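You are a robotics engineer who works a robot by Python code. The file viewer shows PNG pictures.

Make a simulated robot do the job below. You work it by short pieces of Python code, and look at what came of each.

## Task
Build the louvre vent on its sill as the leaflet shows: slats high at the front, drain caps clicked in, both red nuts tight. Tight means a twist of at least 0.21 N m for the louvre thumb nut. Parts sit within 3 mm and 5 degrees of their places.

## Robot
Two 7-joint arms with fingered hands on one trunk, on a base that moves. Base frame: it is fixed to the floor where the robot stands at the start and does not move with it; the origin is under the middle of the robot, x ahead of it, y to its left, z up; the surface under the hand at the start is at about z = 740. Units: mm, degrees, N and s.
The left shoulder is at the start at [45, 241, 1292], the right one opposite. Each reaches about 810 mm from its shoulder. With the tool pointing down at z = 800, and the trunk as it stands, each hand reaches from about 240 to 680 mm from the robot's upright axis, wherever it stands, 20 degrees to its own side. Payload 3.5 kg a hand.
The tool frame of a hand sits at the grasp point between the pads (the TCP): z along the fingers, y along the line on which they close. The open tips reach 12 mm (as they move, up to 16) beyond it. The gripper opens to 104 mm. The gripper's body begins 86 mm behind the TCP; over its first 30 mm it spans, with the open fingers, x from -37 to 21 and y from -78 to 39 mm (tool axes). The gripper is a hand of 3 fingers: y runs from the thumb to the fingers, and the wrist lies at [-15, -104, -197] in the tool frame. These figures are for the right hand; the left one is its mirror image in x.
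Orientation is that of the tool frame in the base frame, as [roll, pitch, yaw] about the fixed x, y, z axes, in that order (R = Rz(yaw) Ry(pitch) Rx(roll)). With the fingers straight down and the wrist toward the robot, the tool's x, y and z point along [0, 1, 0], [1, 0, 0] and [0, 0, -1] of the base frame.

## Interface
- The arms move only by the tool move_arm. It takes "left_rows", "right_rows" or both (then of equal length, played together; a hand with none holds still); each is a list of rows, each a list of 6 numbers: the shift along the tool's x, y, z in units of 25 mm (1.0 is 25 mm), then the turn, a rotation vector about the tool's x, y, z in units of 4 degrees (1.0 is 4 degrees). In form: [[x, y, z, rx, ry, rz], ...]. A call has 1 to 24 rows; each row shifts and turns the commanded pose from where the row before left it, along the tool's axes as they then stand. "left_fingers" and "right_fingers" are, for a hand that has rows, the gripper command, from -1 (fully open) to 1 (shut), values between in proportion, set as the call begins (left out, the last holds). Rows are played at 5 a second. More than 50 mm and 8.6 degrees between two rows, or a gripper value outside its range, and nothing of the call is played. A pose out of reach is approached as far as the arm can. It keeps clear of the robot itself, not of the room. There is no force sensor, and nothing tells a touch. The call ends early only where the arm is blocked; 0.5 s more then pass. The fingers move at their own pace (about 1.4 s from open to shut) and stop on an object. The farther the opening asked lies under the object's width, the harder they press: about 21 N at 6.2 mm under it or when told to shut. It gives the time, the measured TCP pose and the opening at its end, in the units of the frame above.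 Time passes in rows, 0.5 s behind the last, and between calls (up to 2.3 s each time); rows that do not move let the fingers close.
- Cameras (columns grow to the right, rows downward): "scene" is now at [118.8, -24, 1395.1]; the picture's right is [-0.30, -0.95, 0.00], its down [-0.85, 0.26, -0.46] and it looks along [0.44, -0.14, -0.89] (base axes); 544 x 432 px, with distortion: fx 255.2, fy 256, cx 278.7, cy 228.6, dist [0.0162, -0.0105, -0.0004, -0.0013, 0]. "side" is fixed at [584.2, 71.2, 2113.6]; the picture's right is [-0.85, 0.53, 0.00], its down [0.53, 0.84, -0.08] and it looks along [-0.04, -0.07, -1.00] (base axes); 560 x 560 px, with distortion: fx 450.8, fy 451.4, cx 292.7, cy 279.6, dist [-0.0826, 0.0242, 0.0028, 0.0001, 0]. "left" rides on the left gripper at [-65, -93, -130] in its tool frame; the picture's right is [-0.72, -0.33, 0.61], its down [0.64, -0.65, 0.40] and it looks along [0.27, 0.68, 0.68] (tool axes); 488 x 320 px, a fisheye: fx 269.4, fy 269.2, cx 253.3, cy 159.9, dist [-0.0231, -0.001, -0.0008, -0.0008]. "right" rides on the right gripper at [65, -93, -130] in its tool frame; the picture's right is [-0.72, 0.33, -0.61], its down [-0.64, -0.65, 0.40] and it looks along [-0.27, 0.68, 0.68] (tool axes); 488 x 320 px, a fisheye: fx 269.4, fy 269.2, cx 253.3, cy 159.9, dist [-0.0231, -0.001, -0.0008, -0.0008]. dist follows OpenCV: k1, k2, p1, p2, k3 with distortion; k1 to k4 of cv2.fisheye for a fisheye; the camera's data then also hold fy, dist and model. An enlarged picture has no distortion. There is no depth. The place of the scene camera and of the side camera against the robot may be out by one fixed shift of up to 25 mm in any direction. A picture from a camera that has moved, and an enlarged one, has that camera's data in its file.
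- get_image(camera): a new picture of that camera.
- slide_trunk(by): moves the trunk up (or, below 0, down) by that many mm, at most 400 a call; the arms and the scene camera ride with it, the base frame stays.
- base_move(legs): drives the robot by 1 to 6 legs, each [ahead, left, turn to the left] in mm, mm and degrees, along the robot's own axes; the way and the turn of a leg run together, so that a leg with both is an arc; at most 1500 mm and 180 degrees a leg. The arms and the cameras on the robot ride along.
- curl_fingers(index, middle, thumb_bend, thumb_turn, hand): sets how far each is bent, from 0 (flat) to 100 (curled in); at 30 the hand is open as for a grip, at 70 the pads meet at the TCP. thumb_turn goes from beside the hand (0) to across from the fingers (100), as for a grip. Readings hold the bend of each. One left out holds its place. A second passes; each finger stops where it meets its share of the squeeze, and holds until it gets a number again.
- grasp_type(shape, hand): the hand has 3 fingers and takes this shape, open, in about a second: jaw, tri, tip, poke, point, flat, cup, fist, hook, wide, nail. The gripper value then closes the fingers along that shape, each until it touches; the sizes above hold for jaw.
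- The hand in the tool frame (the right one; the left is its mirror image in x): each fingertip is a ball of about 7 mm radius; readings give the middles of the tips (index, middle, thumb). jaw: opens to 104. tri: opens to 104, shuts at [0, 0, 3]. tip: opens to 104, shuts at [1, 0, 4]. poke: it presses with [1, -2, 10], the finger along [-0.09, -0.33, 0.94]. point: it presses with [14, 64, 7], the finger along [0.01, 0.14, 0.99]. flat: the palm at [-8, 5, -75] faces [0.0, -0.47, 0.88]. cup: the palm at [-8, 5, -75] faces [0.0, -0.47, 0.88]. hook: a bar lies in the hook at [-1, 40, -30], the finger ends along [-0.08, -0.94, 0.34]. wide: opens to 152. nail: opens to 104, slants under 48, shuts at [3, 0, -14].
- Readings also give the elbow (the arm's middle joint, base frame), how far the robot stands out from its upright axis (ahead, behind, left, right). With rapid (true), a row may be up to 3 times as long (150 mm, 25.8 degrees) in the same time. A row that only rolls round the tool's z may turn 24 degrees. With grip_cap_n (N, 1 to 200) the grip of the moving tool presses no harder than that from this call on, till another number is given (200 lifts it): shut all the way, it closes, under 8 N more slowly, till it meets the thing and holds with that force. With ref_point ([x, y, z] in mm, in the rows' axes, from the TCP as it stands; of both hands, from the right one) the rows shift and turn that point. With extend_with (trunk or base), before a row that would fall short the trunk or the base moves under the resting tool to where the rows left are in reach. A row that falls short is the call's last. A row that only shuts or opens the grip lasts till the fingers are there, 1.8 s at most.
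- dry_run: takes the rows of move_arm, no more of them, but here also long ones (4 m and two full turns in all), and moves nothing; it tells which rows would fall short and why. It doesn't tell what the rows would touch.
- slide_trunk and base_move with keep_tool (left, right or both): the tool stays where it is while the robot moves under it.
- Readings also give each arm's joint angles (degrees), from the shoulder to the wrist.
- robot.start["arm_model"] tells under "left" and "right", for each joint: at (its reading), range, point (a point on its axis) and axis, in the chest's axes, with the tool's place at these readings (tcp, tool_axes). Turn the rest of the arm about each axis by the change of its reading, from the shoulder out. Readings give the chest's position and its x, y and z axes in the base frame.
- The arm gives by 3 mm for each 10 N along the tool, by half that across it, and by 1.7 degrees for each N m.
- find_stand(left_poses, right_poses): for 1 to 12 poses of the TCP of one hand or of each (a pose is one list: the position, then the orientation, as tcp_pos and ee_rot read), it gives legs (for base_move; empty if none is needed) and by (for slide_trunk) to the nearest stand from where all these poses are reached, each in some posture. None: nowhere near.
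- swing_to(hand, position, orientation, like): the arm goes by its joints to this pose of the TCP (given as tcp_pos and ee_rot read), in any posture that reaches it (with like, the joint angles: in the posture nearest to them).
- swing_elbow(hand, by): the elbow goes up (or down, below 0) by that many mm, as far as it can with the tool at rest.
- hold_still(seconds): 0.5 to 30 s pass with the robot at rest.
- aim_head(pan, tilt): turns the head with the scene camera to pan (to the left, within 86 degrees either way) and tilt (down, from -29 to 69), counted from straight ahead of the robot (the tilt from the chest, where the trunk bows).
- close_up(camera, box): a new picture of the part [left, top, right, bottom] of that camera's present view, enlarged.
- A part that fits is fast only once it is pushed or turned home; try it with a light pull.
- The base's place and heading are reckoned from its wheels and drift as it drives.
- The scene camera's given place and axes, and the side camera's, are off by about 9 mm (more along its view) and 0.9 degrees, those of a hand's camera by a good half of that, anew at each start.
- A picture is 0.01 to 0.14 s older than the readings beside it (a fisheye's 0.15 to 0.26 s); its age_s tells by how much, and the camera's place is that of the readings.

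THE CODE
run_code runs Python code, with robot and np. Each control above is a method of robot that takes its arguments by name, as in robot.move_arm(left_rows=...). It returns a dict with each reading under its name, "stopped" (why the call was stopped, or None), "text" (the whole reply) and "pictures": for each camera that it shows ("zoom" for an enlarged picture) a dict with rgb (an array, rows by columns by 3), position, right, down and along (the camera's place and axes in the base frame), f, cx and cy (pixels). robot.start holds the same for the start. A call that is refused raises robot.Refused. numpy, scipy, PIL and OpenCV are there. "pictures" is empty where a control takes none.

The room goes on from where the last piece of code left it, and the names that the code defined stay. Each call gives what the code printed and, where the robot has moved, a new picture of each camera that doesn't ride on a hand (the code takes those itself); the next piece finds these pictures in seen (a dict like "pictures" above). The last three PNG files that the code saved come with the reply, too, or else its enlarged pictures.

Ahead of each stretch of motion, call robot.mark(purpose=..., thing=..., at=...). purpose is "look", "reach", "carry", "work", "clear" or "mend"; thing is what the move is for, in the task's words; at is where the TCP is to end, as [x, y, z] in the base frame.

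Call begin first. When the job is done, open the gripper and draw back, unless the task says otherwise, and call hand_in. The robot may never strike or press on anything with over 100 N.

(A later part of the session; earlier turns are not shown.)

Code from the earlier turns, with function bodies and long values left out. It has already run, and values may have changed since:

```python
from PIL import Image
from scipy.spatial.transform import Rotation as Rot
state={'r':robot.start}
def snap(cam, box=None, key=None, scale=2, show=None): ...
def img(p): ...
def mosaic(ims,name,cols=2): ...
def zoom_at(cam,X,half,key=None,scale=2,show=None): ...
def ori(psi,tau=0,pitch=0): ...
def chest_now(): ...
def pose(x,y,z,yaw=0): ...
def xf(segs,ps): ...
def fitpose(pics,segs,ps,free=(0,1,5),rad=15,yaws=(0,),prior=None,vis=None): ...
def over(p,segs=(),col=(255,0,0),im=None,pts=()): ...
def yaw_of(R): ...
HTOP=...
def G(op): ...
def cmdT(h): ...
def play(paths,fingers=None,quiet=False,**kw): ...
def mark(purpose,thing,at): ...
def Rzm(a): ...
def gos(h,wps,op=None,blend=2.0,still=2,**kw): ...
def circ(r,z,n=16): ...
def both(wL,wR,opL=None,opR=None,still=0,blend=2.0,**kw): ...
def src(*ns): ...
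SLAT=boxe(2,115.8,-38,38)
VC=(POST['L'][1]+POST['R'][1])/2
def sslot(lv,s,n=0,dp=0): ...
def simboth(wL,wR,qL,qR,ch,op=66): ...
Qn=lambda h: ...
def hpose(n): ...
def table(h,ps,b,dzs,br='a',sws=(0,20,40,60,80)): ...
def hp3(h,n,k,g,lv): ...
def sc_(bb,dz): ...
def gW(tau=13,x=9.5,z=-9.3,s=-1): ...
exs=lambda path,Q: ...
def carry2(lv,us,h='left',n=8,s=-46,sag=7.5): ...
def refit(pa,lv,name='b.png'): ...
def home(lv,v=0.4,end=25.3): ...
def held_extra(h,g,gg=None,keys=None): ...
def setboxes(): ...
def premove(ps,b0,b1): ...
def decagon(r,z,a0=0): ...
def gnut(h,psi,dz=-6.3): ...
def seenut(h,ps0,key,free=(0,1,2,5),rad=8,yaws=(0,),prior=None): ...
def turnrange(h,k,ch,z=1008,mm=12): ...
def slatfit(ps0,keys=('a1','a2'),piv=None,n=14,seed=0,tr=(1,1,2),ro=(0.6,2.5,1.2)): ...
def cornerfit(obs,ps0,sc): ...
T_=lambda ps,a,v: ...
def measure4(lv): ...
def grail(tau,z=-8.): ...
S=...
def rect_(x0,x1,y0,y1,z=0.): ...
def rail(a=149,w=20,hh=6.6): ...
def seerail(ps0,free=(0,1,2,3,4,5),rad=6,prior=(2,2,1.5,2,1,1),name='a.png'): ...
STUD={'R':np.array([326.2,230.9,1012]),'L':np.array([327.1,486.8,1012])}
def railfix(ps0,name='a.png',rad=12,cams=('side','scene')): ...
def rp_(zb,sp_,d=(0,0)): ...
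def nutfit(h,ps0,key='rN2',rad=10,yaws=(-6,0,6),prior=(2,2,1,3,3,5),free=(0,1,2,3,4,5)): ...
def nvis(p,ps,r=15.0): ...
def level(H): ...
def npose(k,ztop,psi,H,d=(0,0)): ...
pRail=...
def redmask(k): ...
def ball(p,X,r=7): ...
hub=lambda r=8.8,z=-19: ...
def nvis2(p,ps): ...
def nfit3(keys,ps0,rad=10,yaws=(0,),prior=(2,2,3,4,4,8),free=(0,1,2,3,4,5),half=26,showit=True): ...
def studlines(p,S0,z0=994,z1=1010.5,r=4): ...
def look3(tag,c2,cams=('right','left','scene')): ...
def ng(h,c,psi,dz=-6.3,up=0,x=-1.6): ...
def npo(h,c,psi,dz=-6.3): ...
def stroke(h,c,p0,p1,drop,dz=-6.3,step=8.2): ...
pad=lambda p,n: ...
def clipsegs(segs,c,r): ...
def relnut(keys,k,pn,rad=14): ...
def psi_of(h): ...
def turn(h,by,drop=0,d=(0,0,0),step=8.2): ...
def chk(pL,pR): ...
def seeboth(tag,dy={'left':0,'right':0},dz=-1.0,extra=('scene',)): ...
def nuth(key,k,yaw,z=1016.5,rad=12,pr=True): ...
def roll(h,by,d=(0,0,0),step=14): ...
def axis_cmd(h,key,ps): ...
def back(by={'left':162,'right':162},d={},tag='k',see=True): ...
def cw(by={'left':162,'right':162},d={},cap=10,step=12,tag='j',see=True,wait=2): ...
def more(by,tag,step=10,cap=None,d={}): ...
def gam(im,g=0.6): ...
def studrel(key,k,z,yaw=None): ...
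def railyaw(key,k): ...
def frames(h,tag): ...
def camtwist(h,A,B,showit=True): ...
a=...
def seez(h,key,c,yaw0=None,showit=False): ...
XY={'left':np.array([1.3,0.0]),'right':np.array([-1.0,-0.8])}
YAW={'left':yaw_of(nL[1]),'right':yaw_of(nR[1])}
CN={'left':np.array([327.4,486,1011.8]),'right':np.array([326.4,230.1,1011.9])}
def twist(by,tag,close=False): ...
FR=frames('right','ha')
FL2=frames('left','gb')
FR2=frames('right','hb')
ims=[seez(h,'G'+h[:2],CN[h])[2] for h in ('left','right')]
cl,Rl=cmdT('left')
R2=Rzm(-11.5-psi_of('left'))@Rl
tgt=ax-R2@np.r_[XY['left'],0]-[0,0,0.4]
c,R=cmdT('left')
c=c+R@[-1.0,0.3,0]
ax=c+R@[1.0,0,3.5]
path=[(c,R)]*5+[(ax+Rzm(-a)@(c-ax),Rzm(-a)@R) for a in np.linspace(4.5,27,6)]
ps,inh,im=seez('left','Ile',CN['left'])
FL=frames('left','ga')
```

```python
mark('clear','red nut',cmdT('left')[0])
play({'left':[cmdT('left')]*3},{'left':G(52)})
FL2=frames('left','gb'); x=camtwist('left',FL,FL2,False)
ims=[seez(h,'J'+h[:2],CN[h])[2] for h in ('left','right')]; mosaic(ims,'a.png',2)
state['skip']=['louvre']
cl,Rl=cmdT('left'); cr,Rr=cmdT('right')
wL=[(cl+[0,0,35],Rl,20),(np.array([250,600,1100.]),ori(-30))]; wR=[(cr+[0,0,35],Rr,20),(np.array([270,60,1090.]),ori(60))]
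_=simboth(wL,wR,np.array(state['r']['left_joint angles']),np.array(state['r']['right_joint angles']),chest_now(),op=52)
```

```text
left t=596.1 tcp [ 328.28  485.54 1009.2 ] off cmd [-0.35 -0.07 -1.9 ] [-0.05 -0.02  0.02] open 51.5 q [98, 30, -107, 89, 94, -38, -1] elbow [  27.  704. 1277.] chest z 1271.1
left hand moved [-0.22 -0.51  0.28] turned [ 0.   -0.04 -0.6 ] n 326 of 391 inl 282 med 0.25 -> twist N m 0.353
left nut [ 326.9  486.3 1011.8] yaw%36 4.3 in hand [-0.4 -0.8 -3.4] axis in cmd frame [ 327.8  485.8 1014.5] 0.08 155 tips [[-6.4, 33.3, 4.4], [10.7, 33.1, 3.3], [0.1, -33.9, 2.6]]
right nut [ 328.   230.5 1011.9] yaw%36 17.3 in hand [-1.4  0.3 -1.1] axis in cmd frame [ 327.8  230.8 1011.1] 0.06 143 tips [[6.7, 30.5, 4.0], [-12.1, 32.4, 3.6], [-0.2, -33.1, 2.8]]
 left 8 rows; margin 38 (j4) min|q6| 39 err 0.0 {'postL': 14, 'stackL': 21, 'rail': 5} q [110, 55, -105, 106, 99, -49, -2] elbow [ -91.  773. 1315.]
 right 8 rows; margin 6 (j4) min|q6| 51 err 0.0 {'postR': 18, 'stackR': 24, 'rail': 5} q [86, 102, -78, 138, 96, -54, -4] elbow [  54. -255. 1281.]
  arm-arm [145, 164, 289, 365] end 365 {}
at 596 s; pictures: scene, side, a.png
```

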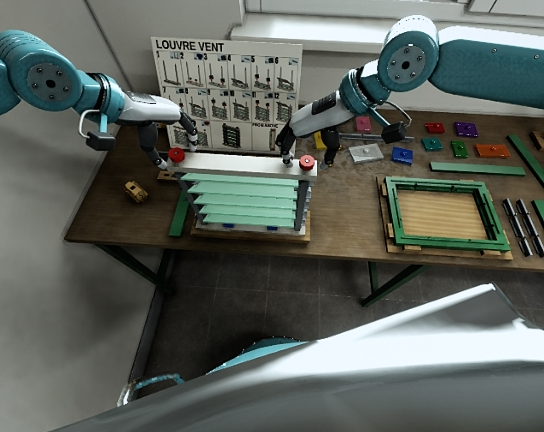

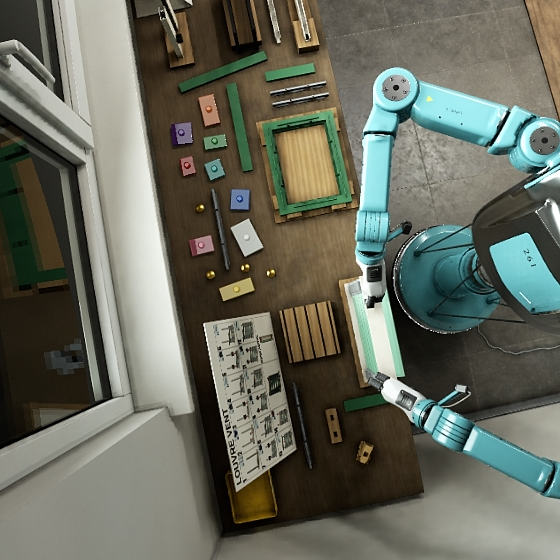

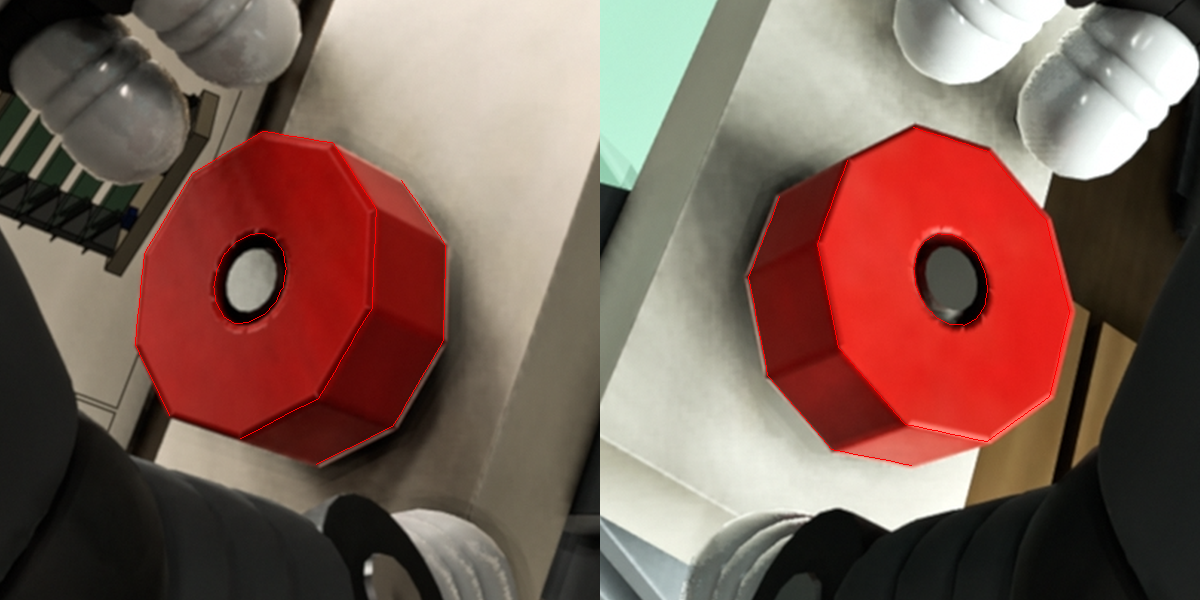

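```python
wL=[(cl+[0,0,36],Rl,20),(np.array([262,590,1085.]),ori(-48))]; wR=[(cr+[0,0,36],Rr,20),(np.array([315,95,1075.]),ori(84))]
_=simboth(wL,wR,np.array(state['r']['left_joint angles']),np.array(state['r']['right_joint angles']),chest_now(),op=52)
mark('clear','louvre vent',wL[-1][0])
both(wL,wR,still=2,blend=1.5)
ps=railfix(pRail,'b.png'); print(ps[0]-pRail[0],Rot.from_matrix(ps[1]@pRail[1].T).as_rotvec(degrees=True))
snap('scene',[150,130,340,260],'m1',2); img('m1').save('a.png')
```

```text
left 7 rows; margin 41 (j3) min|q6| 39 err 0.0 {'postL': 14, 'stackL': 22, 'rail': 5} q [102, 50, -98, 95, 112, -54, -30] elbow [ -63.  765. 1294.]
 right 7 rows; margin 24 (j4) min|q6| 51 err 0.0 {'postR': 18, 'stackR': 24, 'rail': 5} q [83, 85, -78, 120, 110, -60, -34] elbow [ 136. -222. 1265.]
  arm-arm [145, 165, 298, 365] end 365 {}
left t=598.1 tcp [ 262.44  590.69 1084.1 ] off cmd [ 0.44  0.69 -0.9 ] [ 0.02  0.28 -0.29] open 51.5 q [102, 50, -99, 95, 113, -54, -31] elbow [ -61.  766. 1295.] chest z 1271.0
right t=598.1 tcp [ 315.65   95.94 1074.  ] off cmd [ 0.65  0.94 -1.  ] [0.21 0.08 0.12] open 49.0 q [82, 85, -76, 120, 110, -60, -35] elbow [ 136. -219. 1261.] chest z 1271.0
side+scene [-0.21 -0.41  0.18] [-0.04 -0.05 -0.41] 0.12 654
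  hole R [ -0.23  -0.52 -33.34]
  hole L [  0.96  -0.43 -33.82]
[-0.21 -0.41  0.18] [-0.05  0.04 -0.41]
at 598 s; pictures: scene, side, b.png, a.png
```

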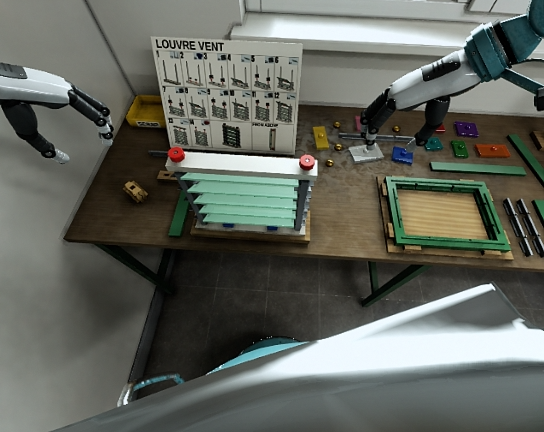

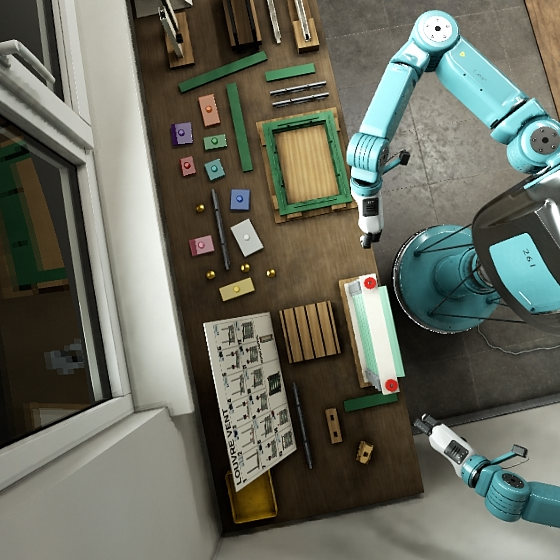

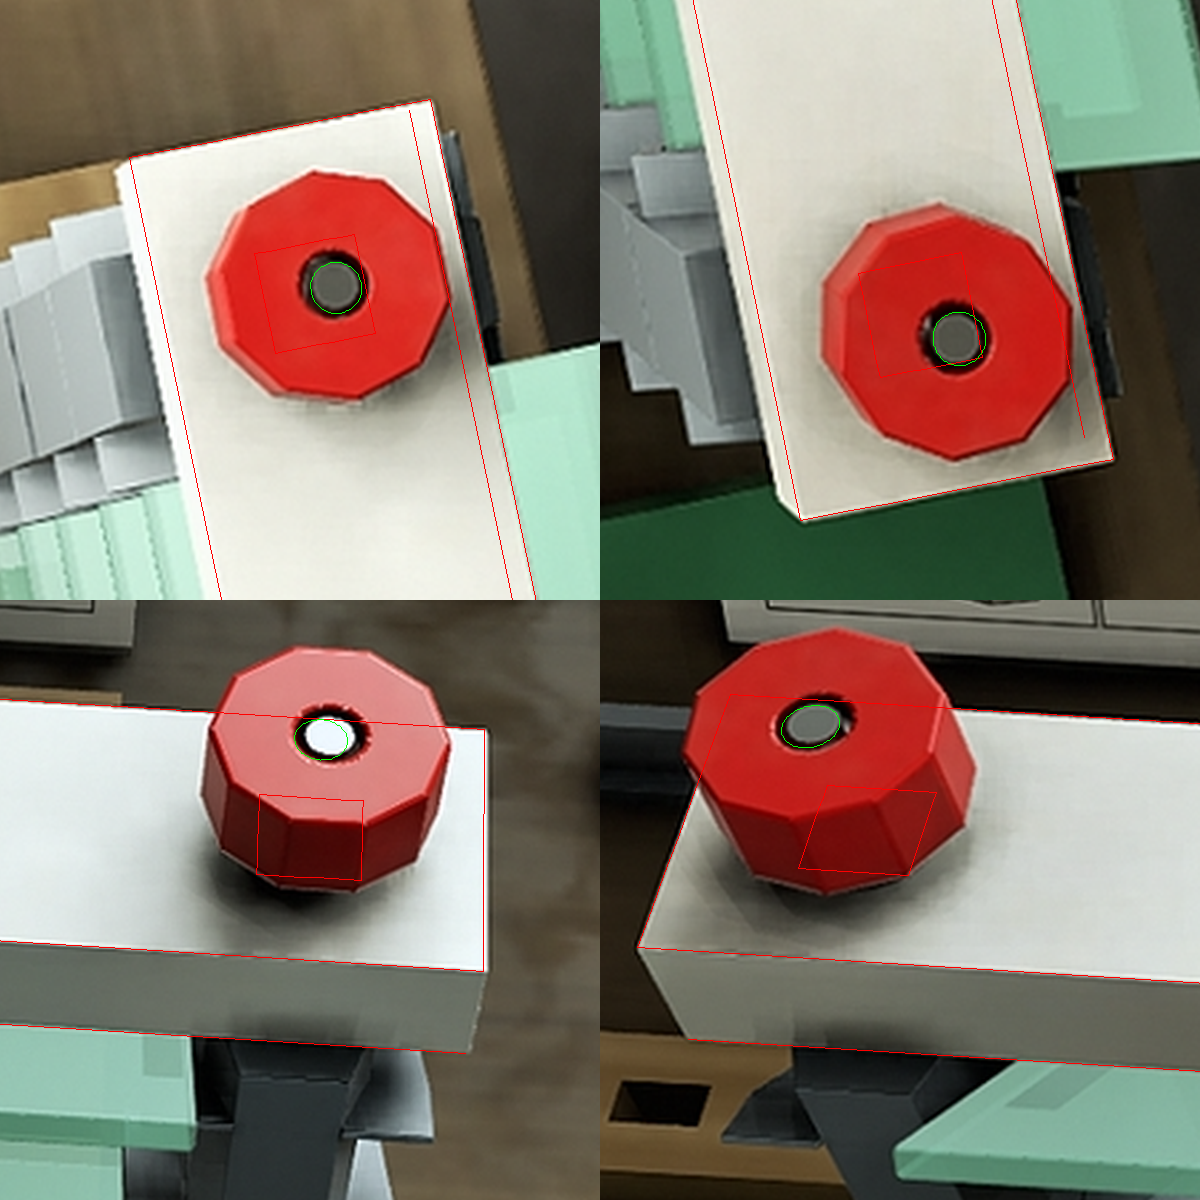

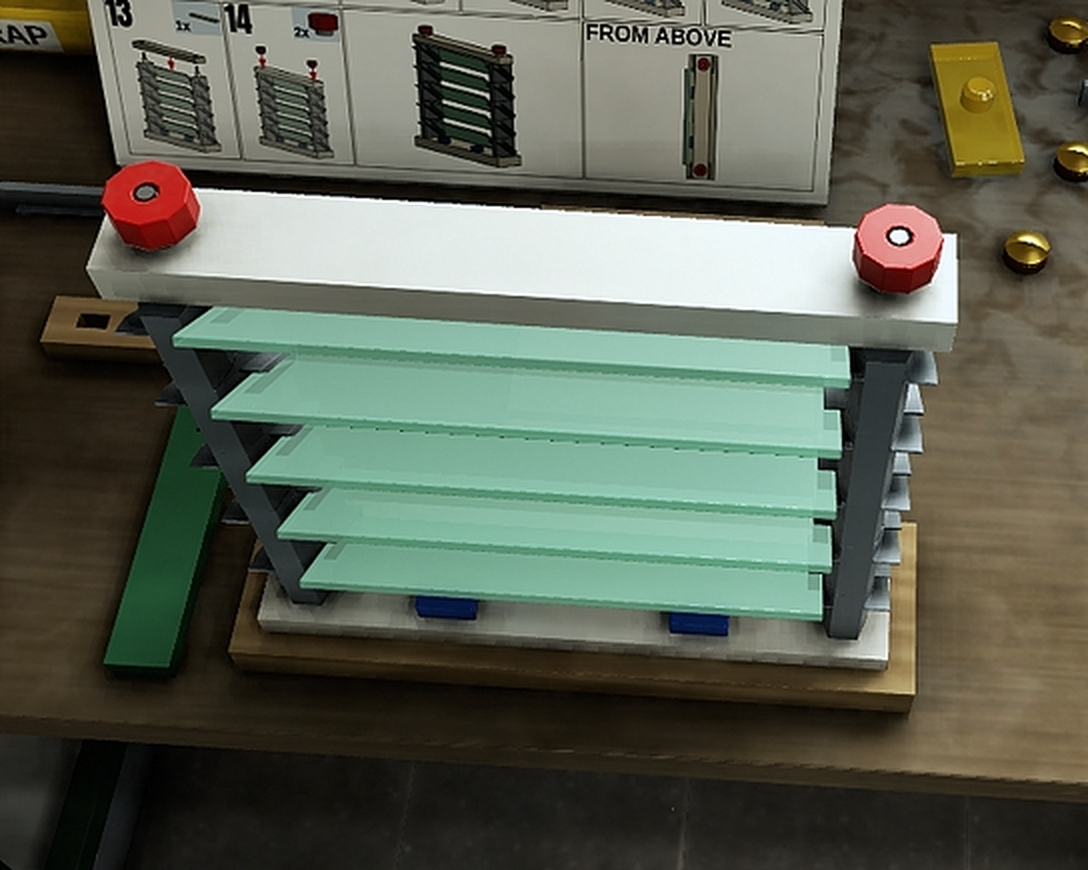

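```python
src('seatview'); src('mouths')
zoom_at('scene',STUD['L']-[0,0,8],26,'Kl',2); zoom_at('scene',STUD['R']-[0,0,8],26,'Kr',2)
_=nuth('Kl','L',4.3,1011.8); _=nuth('Kr','R',17.3,1011.9)
for k,s in (('Kl','L'),('Kr','R')): print(k,np.round(studrel(k,s,1011.8)[:-1],2))
zoom_at('right',STUD['R']-[0,0,14],34,'K1',2); zoom_at('left',STUD['L']-[0,0,14],34,'K2',2)
zoom_at('right',np.array([326,250,900.]),110,'K3',2); zoom_at('left',np.array([326,470,900.]),110,'K4',2)
mosaic([gam(img(k).resize((800,800)),0.75) for k in ('K1','K2','K3','K4')],'a.png',2)
```

```text
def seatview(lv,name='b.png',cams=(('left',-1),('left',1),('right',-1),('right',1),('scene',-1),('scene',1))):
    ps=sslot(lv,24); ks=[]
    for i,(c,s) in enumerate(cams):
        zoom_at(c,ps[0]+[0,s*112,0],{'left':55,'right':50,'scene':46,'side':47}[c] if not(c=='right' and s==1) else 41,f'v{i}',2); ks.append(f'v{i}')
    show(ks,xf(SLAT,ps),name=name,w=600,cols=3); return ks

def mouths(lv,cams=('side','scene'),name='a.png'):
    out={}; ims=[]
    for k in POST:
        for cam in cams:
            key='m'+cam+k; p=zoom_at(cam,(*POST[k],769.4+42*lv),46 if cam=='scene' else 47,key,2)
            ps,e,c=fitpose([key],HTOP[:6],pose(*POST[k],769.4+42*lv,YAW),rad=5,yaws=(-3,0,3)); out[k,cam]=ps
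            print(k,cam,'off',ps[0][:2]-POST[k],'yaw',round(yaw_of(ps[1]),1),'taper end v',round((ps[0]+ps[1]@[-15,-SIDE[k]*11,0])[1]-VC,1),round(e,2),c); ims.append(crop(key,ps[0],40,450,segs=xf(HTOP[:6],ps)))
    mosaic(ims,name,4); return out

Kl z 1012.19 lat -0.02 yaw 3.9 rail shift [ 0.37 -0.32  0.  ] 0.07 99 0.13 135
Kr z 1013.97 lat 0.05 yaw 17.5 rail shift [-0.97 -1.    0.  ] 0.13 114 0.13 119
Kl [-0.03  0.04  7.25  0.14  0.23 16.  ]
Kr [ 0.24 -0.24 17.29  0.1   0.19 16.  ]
at 598 s; pictures: a.png
```

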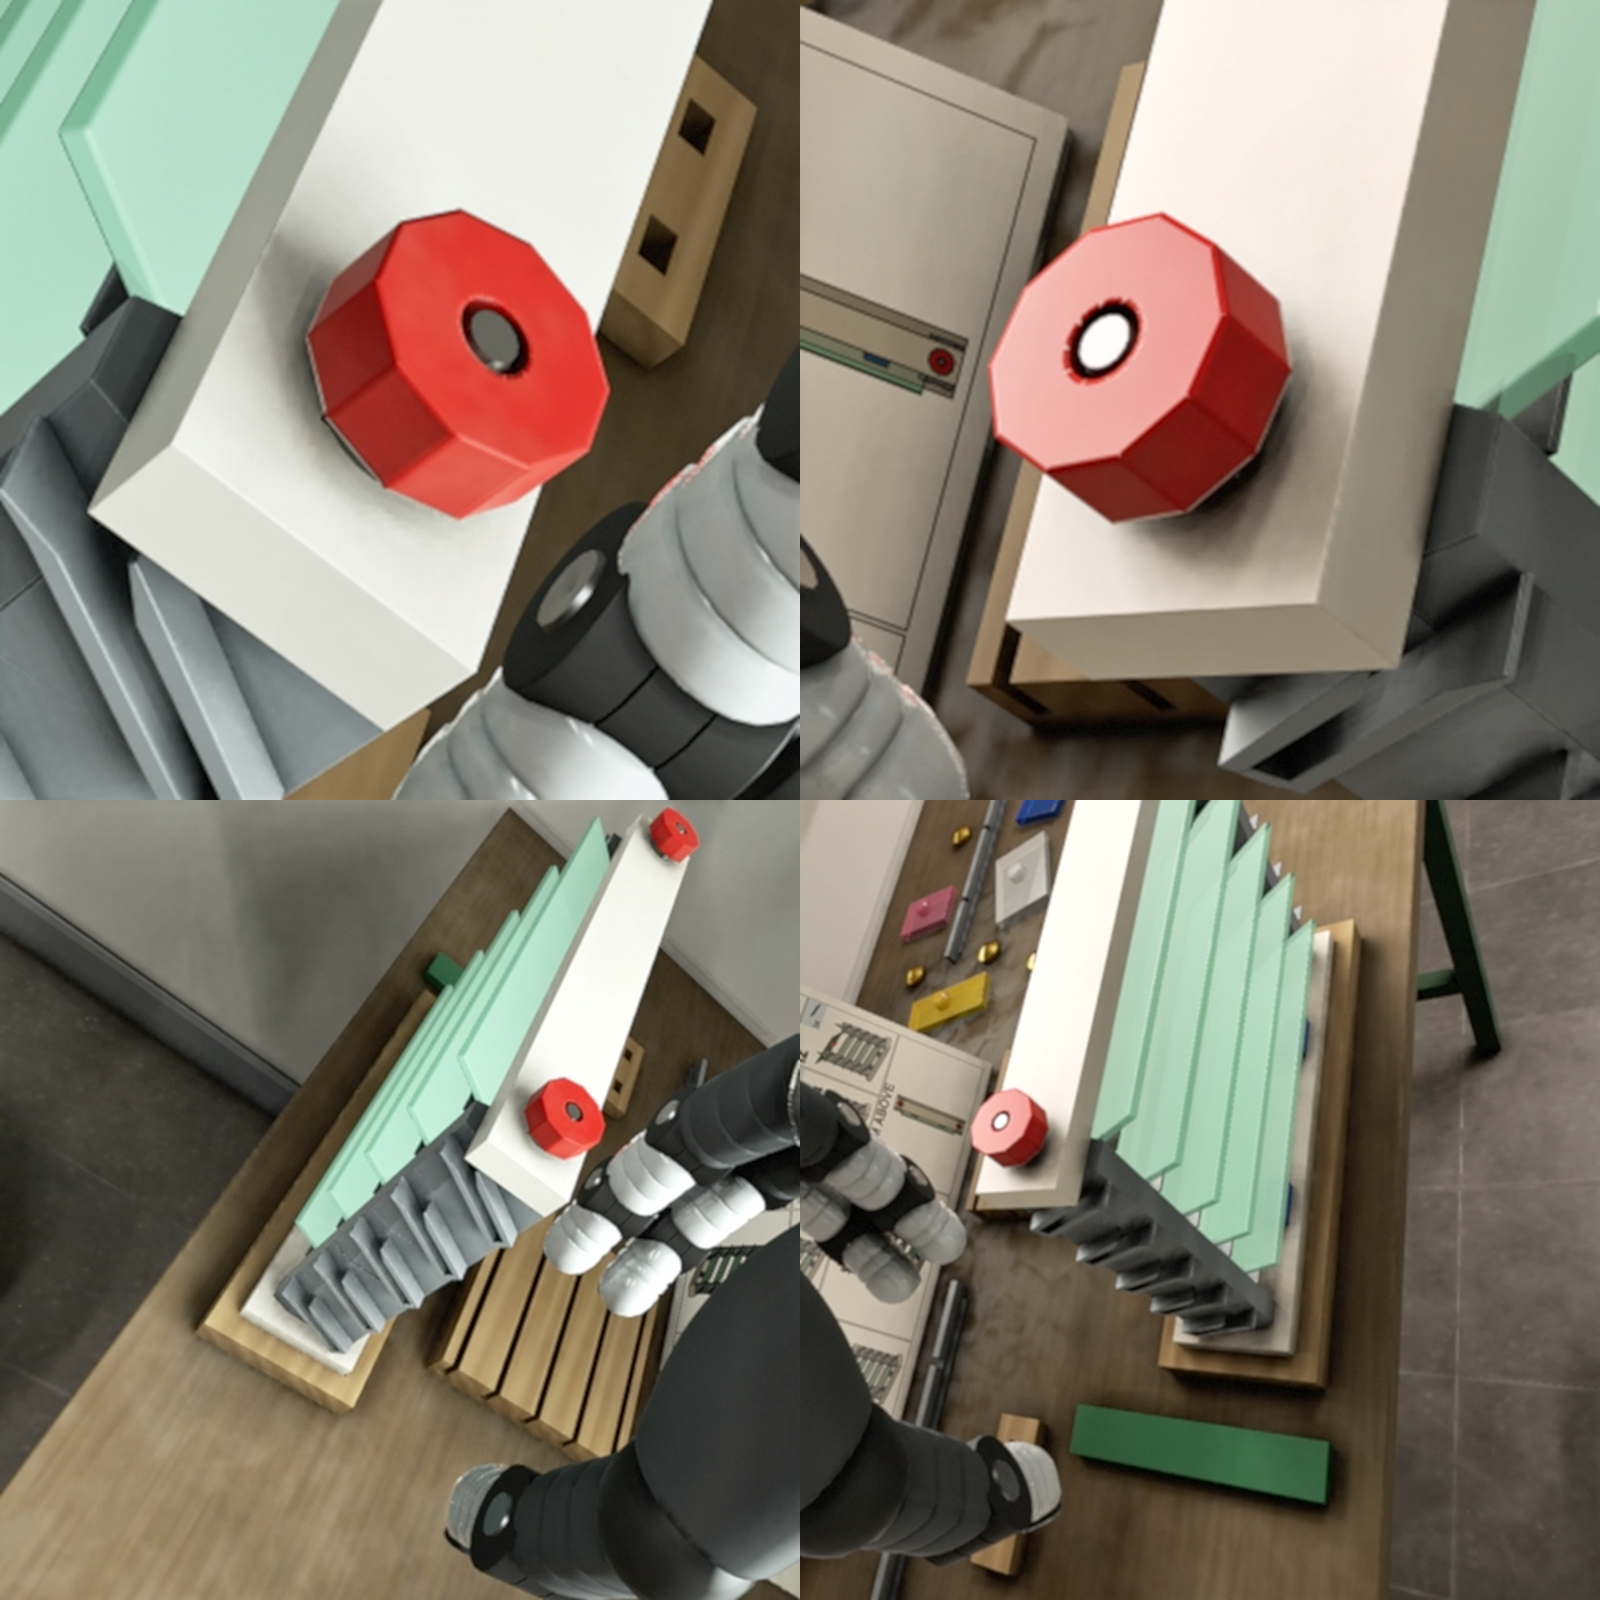

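```python
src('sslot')
segs=sum([xf(SLAT,sslot(lv,24)) for lv in range(1,6)],[]) if True else []
print([sslot(lv,24)[0].round(1) for lv in range(0,6)])
zoom_at('scene',np.array([300,450,880.]),52,'M1',2); zoom_at('scene',np.array([300,260,880.]),52,'M2',2)
def fronts(ps):
    S=xf(SLAT,ps); u=min(min(a[0],b[0]) for a,b in S)
    return [(a,b) for a,b in S if min(a[0],b[0])<u+6]
lvls=[lv for lv in range(0,7) if 775<sslot(lv,24)[0][2]<985]; print(lvls)
S=sum([fronts(sslot(lv,24)) for lv in lvls],[])
mosaic([over('M1',S).resize((980,778)),over('M2',S).resize((980,778))],'a.png',2)
p=snap('side',None,'M3',1); a=Image.fromarray(robot.start['pictures']['side']['rgb']); mosaic([a.crop((130,0,460,560)).resize((660,1120),Image.LANCZOS),img('M3').crop((130,0,460,560)).resize((660,1120),Image.LANCZOS)],'b.png',2)
```

```text
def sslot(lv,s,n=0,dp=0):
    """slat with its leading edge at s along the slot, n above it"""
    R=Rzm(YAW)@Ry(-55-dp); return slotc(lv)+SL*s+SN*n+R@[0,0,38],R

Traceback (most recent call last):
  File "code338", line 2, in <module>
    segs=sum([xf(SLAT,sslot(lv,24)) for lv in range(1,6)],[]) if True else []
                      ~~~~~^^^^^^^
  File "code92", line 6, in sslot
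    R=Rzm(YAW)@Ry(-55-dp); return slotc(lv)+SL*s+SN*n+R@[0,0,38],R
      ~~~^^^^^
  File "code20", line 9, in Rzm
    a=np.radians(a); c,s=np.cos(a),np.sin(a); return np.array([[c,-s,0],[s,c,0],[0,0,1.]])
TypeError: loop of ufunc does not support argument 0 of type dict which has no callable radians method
at 598 s; pictures: none, as the robot has not moved
```

```python
YAW=-0.25
zoom_at('scene',np.array([300,450,880.]),52,'M1',2); zoom_at('scene',np.array([300,260,880.]),52,'M2',2)
def fronts(ps):
    S=xf(SLAT,ps); u=min(min(a[0],b[0]) for a,b in S)
    return [(a,b) for a,b in S if min(a[0],b[0])<u+6]
lvls=[lv for lv in range(0,7) if 775<sslot(lv,24)[0][2]<985]; print(lvls,[sslot(lv,24)[0].round(1) for lv in lvls])
S=sum([fronts(sslot(lv,24)) for lv in lvls],[])
mosaic([over('M1',S).resize((980,778)),over('M2',S).resize((980,778))],'a.png',2)
p=snap('side',None,'M3',1); a=Image.fromarray(robot.start['pictures']['side']['rgb']); mosaic([a.crop((130,0,460,560)).resize((660,1120),Image.LANCZOS),img('M3').crop((130,0,460,560)).resize((660,1120),Image.LANCZOS)],'b.png',2)
```

```text
[1, 2, 3, 4, 5] [array([315.5, 358.7, 798.4]), array([315.5, 358.7, 840.4]), array([315.5, 358.7, 882.4]), array([315.5, 358.7, 924.4]), array([315.5, 358.7, 966.4])]
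at 598 s; pictures: a.png, b.png
```

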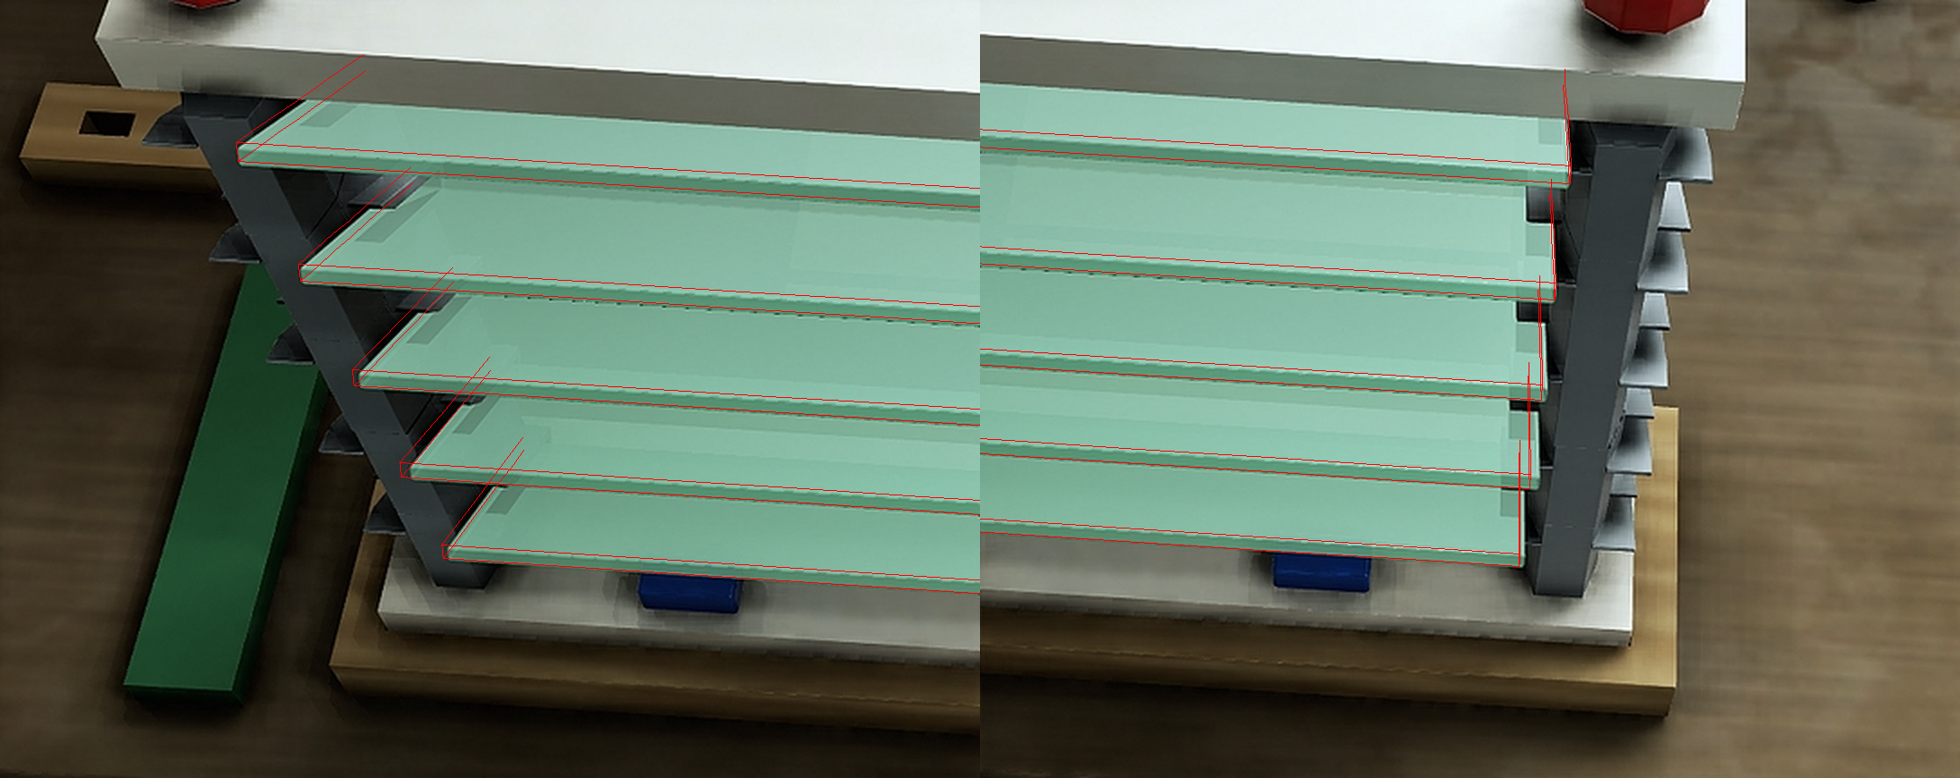

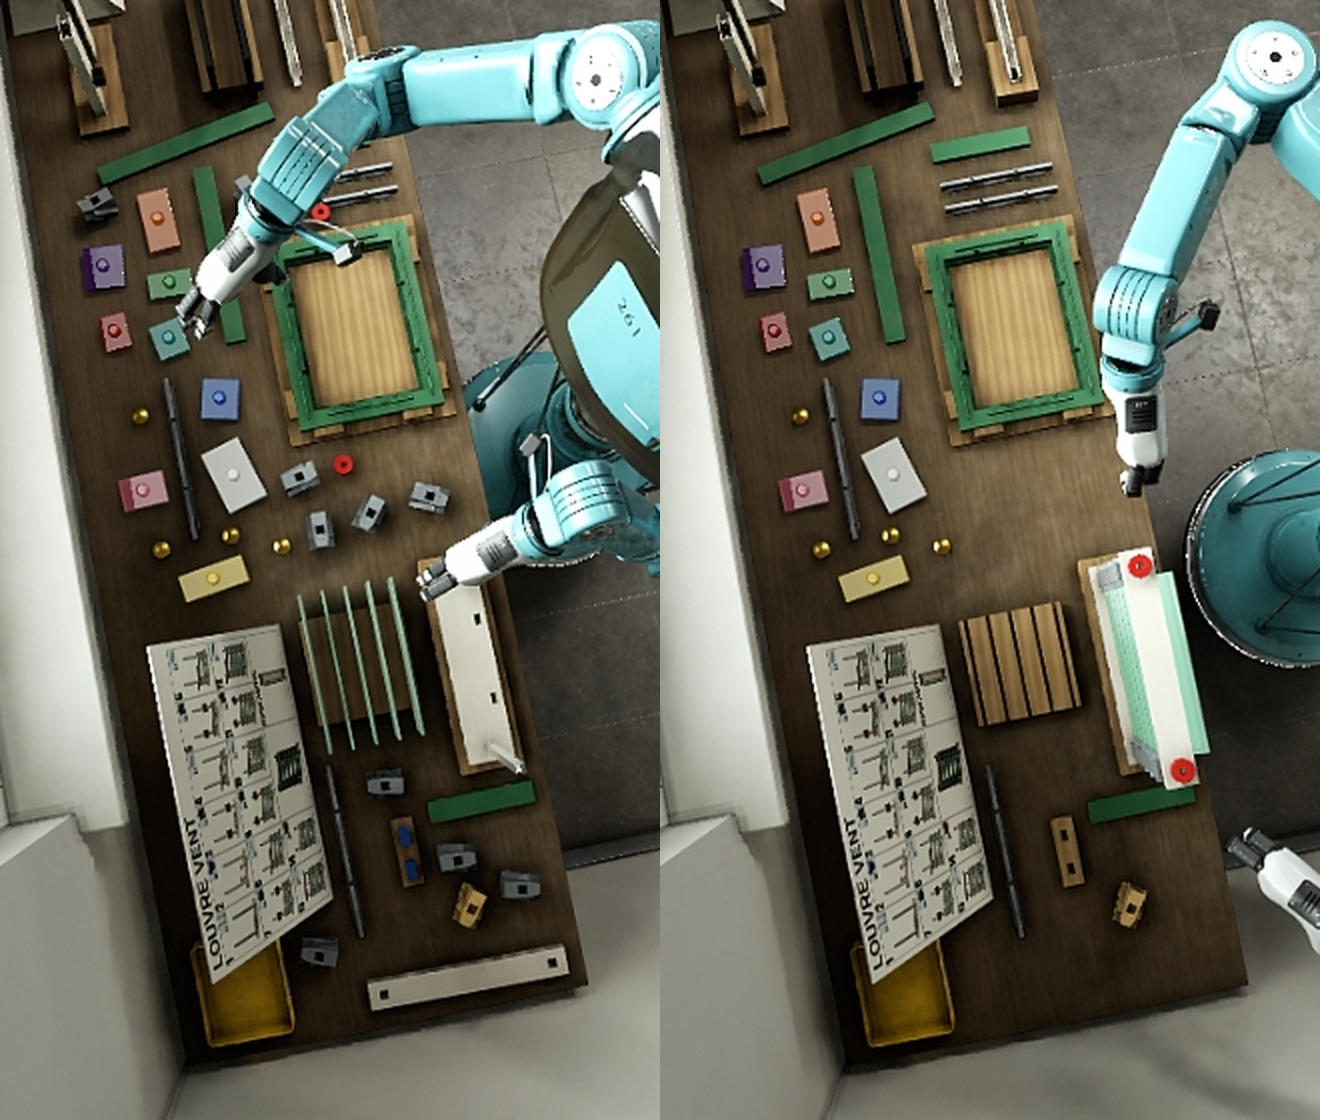

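```python
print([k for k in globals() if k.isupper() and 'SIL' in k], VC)
zoom_at('scene',np.array([295,470,830.]),30,'N1',2); zoom_at('scene',np.array([295,245,830.]),30,'N2',2)
zoom_at('scene',np.array([295,470,940.]),30,'N3',2); zoom_at('scene',np.array([295,245,940.]),30,'N4',2)
def frontpart(ps):
    o=[]
    for a,b in clipsegs(SLAT,np.zeros(3),500):
        if (ps[0]+ps[1]@(a+b)/2)[0]<298 and abs((a+b)[1]/2)>70: o.append((a,b))
    return o
out=[]
for lv in lvls:
    p0=sslot(lv,24); sg=frontpart(p0); ks=['N1','N2'] if lv<=3 else ['N3','N4']
    r,e,n=fitpose(ks,sg,p0,free=(0,1,5),rad=14,prior=(3,5,1)); print(lv,(r[0]-p0[0]).round(2),round(yaw_of(r[1]@p0[1].T),2),round(e,2),n); out+=xf(sg,r)
mosaic([over(k,out).resize((900,715)) for k in ('N3','N4','N1','N2')],'a.png',2)
for k,key in (('L','Kl'),('R','Kr')):
    r,e,n=fitpose([key],circ(3.3,0),pose(*STUD[k]),free=(0,1),rad=12); print('stud',k,(r[0]-STUD[k]).round(2),round(e,2),n)
```

```text
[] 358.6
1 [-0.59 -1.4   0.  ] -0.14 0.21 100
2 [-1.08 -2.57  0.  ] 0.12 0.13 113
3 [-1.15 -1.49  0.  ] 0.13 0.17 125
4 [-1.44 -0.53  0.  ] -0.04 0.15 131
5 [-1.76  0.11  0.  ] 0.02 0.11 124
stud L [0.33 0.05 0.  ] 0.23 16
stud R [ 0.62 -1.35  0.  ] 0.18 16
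at 598 s; pictures: a.png
```

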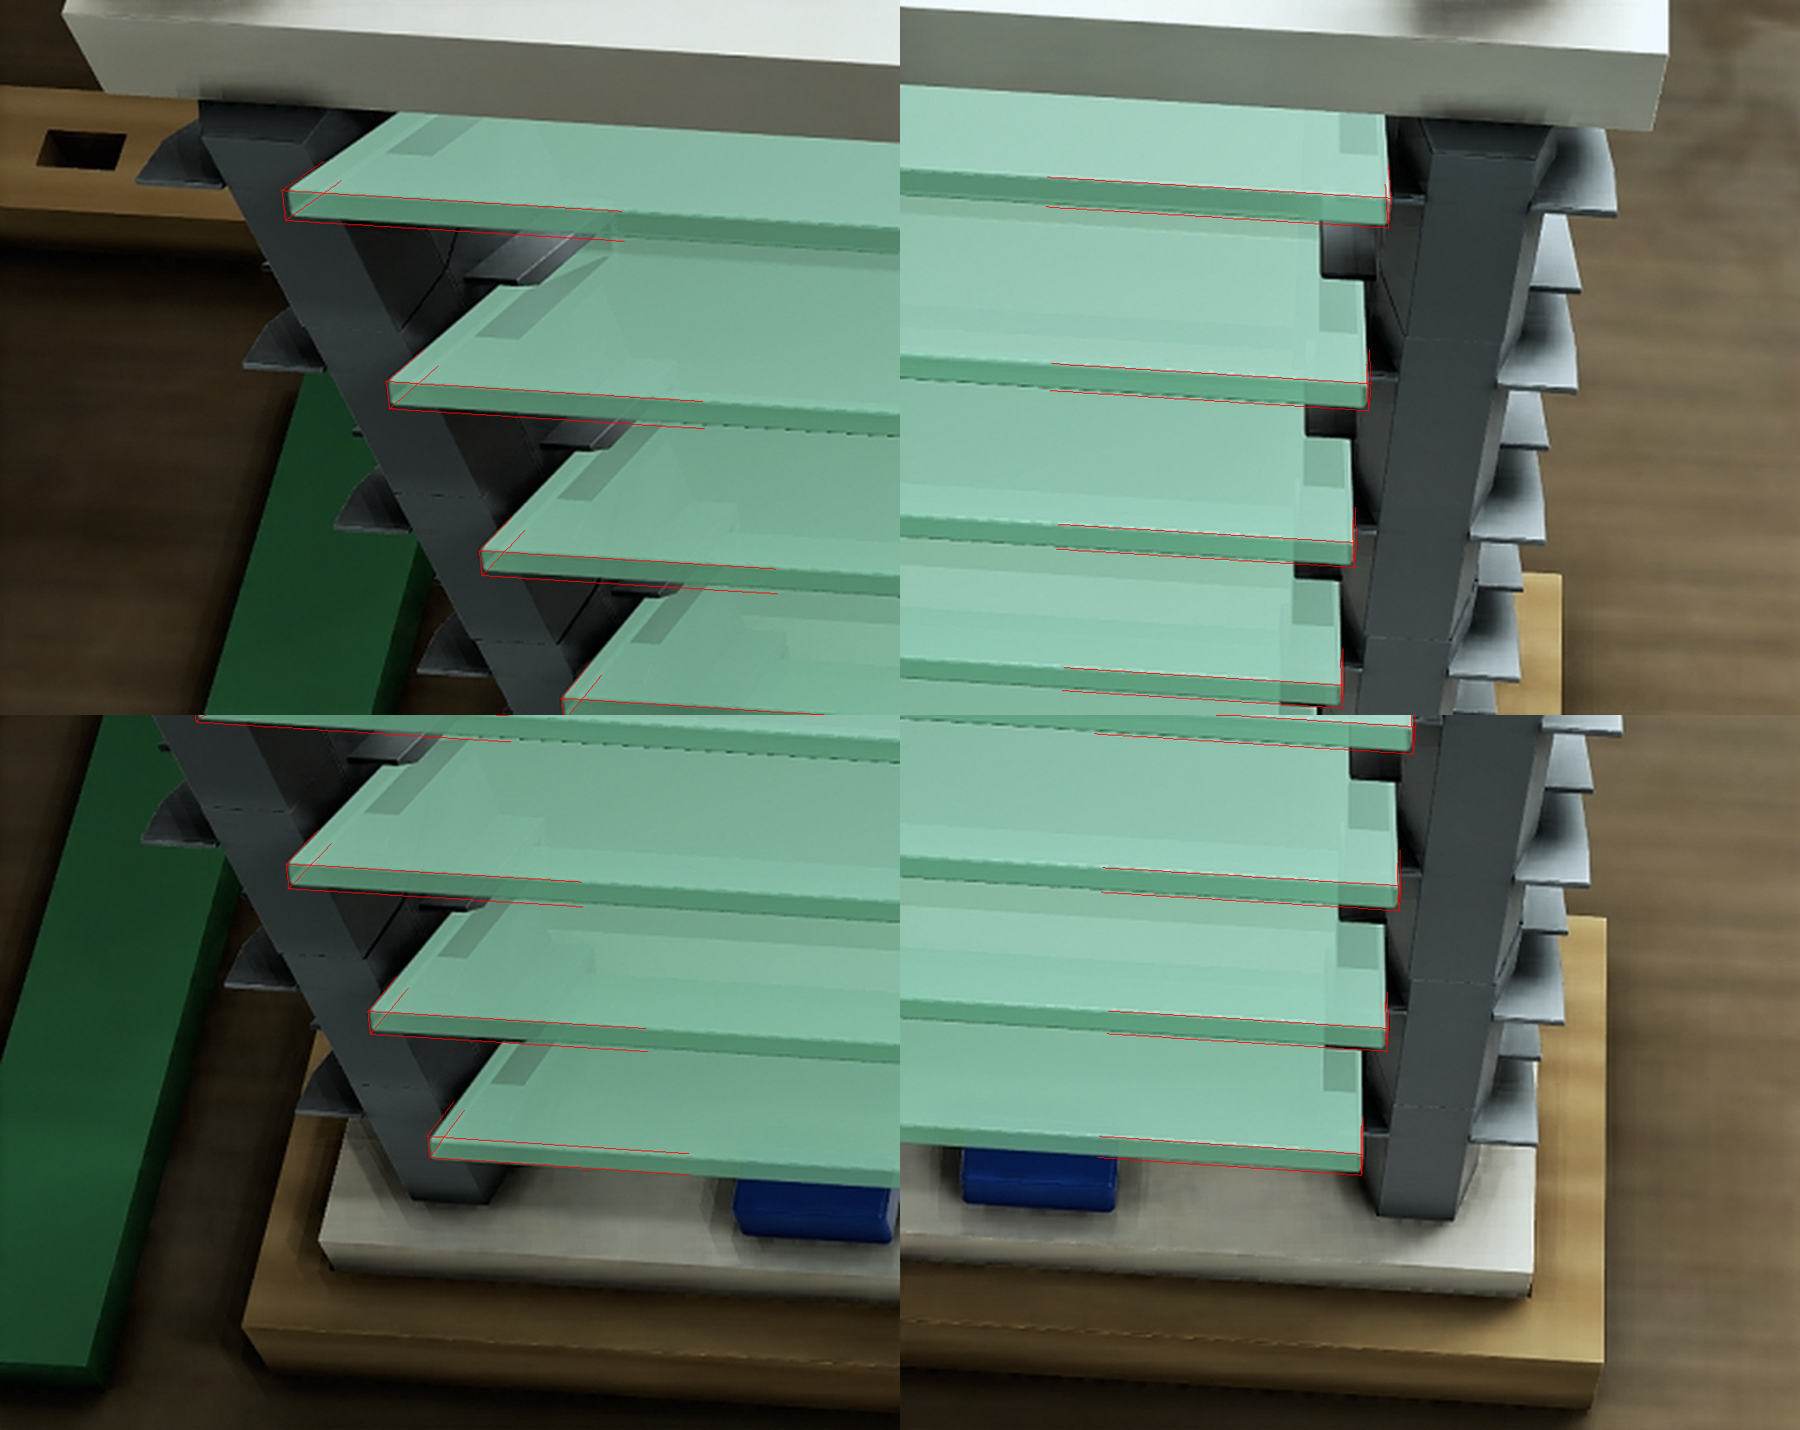

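```python
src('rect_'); print(HTOP[:8])
pS=(np.array([326.95,358.6,769.4]),Rzm(-0.25))
def bx(u,v,z=0): 
    c=[np.array([a,b,z],float) for a,b in ((-u,-v),(u,-v),(u,v),(-u,v))]; return list(zip(c,c[1:]+c[:1]))
res={}
zoom_at('right',np.array([300,240,805.]),34,'O1',2); zoom_at('left',np.array([300,475,805.]),40,'O2',2)
ims=[]
for key,s in (('N1',1),('N2',-1),('O2',1),('O1',-1)):
    sg=[x for x in clipsegs(bx(35,150),np.array([-35,150.*s,0]),32)]
    r,e,n=fitpose([key],sg,pS,free=(0,1),rad=14,prior=(4,4)); ds=r[0]-pS[0]; o=xf(sg,r); print(key,'sill',ds.round(2),round(e,2),n)
    for lv in (1,2,3):
        p0=sslot(lv,24); sg2=[(a,b) for a,b in frontpart(p0) if a[1]*s>0]
        r2,e,n=fitpose([key],sg2,(p0[0]+[-1,-1.5,0],p0[1]),free=(0,1),rad=10,prior=(3,5)); print('   slat',lv,'rel. sill',(r2[0]-p0[0]+[0,0.1,0]-ds).round(2),round(e,2),n); o+=xf(sg2,r2)
    ims.append(over(key,o).resize((900,715 if key[0]=='N' else 900)))
mosaic(ims,'a.png',2)
```

```text
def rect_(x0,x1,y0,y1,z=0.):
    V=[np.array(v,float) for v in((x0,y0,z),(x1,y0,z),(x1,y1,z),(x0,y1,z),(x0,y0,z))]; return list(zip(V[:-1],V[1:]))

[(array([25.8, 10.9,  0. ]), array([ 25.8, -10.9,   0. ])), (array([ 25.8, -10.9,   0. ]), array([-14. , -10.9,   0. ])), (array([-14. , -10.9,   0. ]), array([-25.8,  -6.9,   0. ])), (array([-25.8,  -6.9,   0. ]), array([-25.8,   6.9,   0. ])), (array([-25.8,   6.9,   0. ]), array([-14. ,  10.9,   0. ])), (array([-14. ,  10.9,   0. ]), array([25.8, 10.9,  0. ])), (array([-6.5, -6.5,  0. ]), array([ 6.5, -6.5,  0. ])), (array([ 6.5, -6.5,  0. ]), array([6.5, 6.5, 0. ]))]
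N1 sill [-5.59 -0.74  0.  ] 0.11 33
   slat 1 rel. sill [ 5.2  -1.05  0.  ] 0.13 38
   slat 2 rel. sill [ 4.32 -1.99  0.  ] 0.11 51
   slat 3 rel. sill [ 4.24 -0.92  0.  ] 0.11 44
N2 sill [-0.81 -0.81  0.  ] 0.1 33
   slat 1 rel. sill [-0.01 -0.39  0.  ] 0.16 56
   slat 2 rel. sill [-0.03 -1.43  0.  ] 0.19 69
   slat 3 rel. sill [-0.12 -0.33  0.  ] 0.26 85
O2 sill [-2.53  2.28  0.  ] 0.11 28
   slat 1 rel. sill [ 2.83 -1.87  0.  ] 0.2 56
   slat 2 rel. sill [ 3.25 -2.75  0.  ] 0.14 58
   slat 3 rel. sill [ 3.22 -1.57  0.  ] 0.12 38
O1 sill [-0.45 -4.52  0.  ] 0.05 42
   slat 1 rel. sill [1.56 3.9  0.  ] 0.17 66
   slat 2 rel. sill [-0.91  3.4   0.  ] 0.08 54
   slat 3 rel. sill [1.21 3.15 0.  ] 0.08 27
at 598 s; pictures: a.png
```

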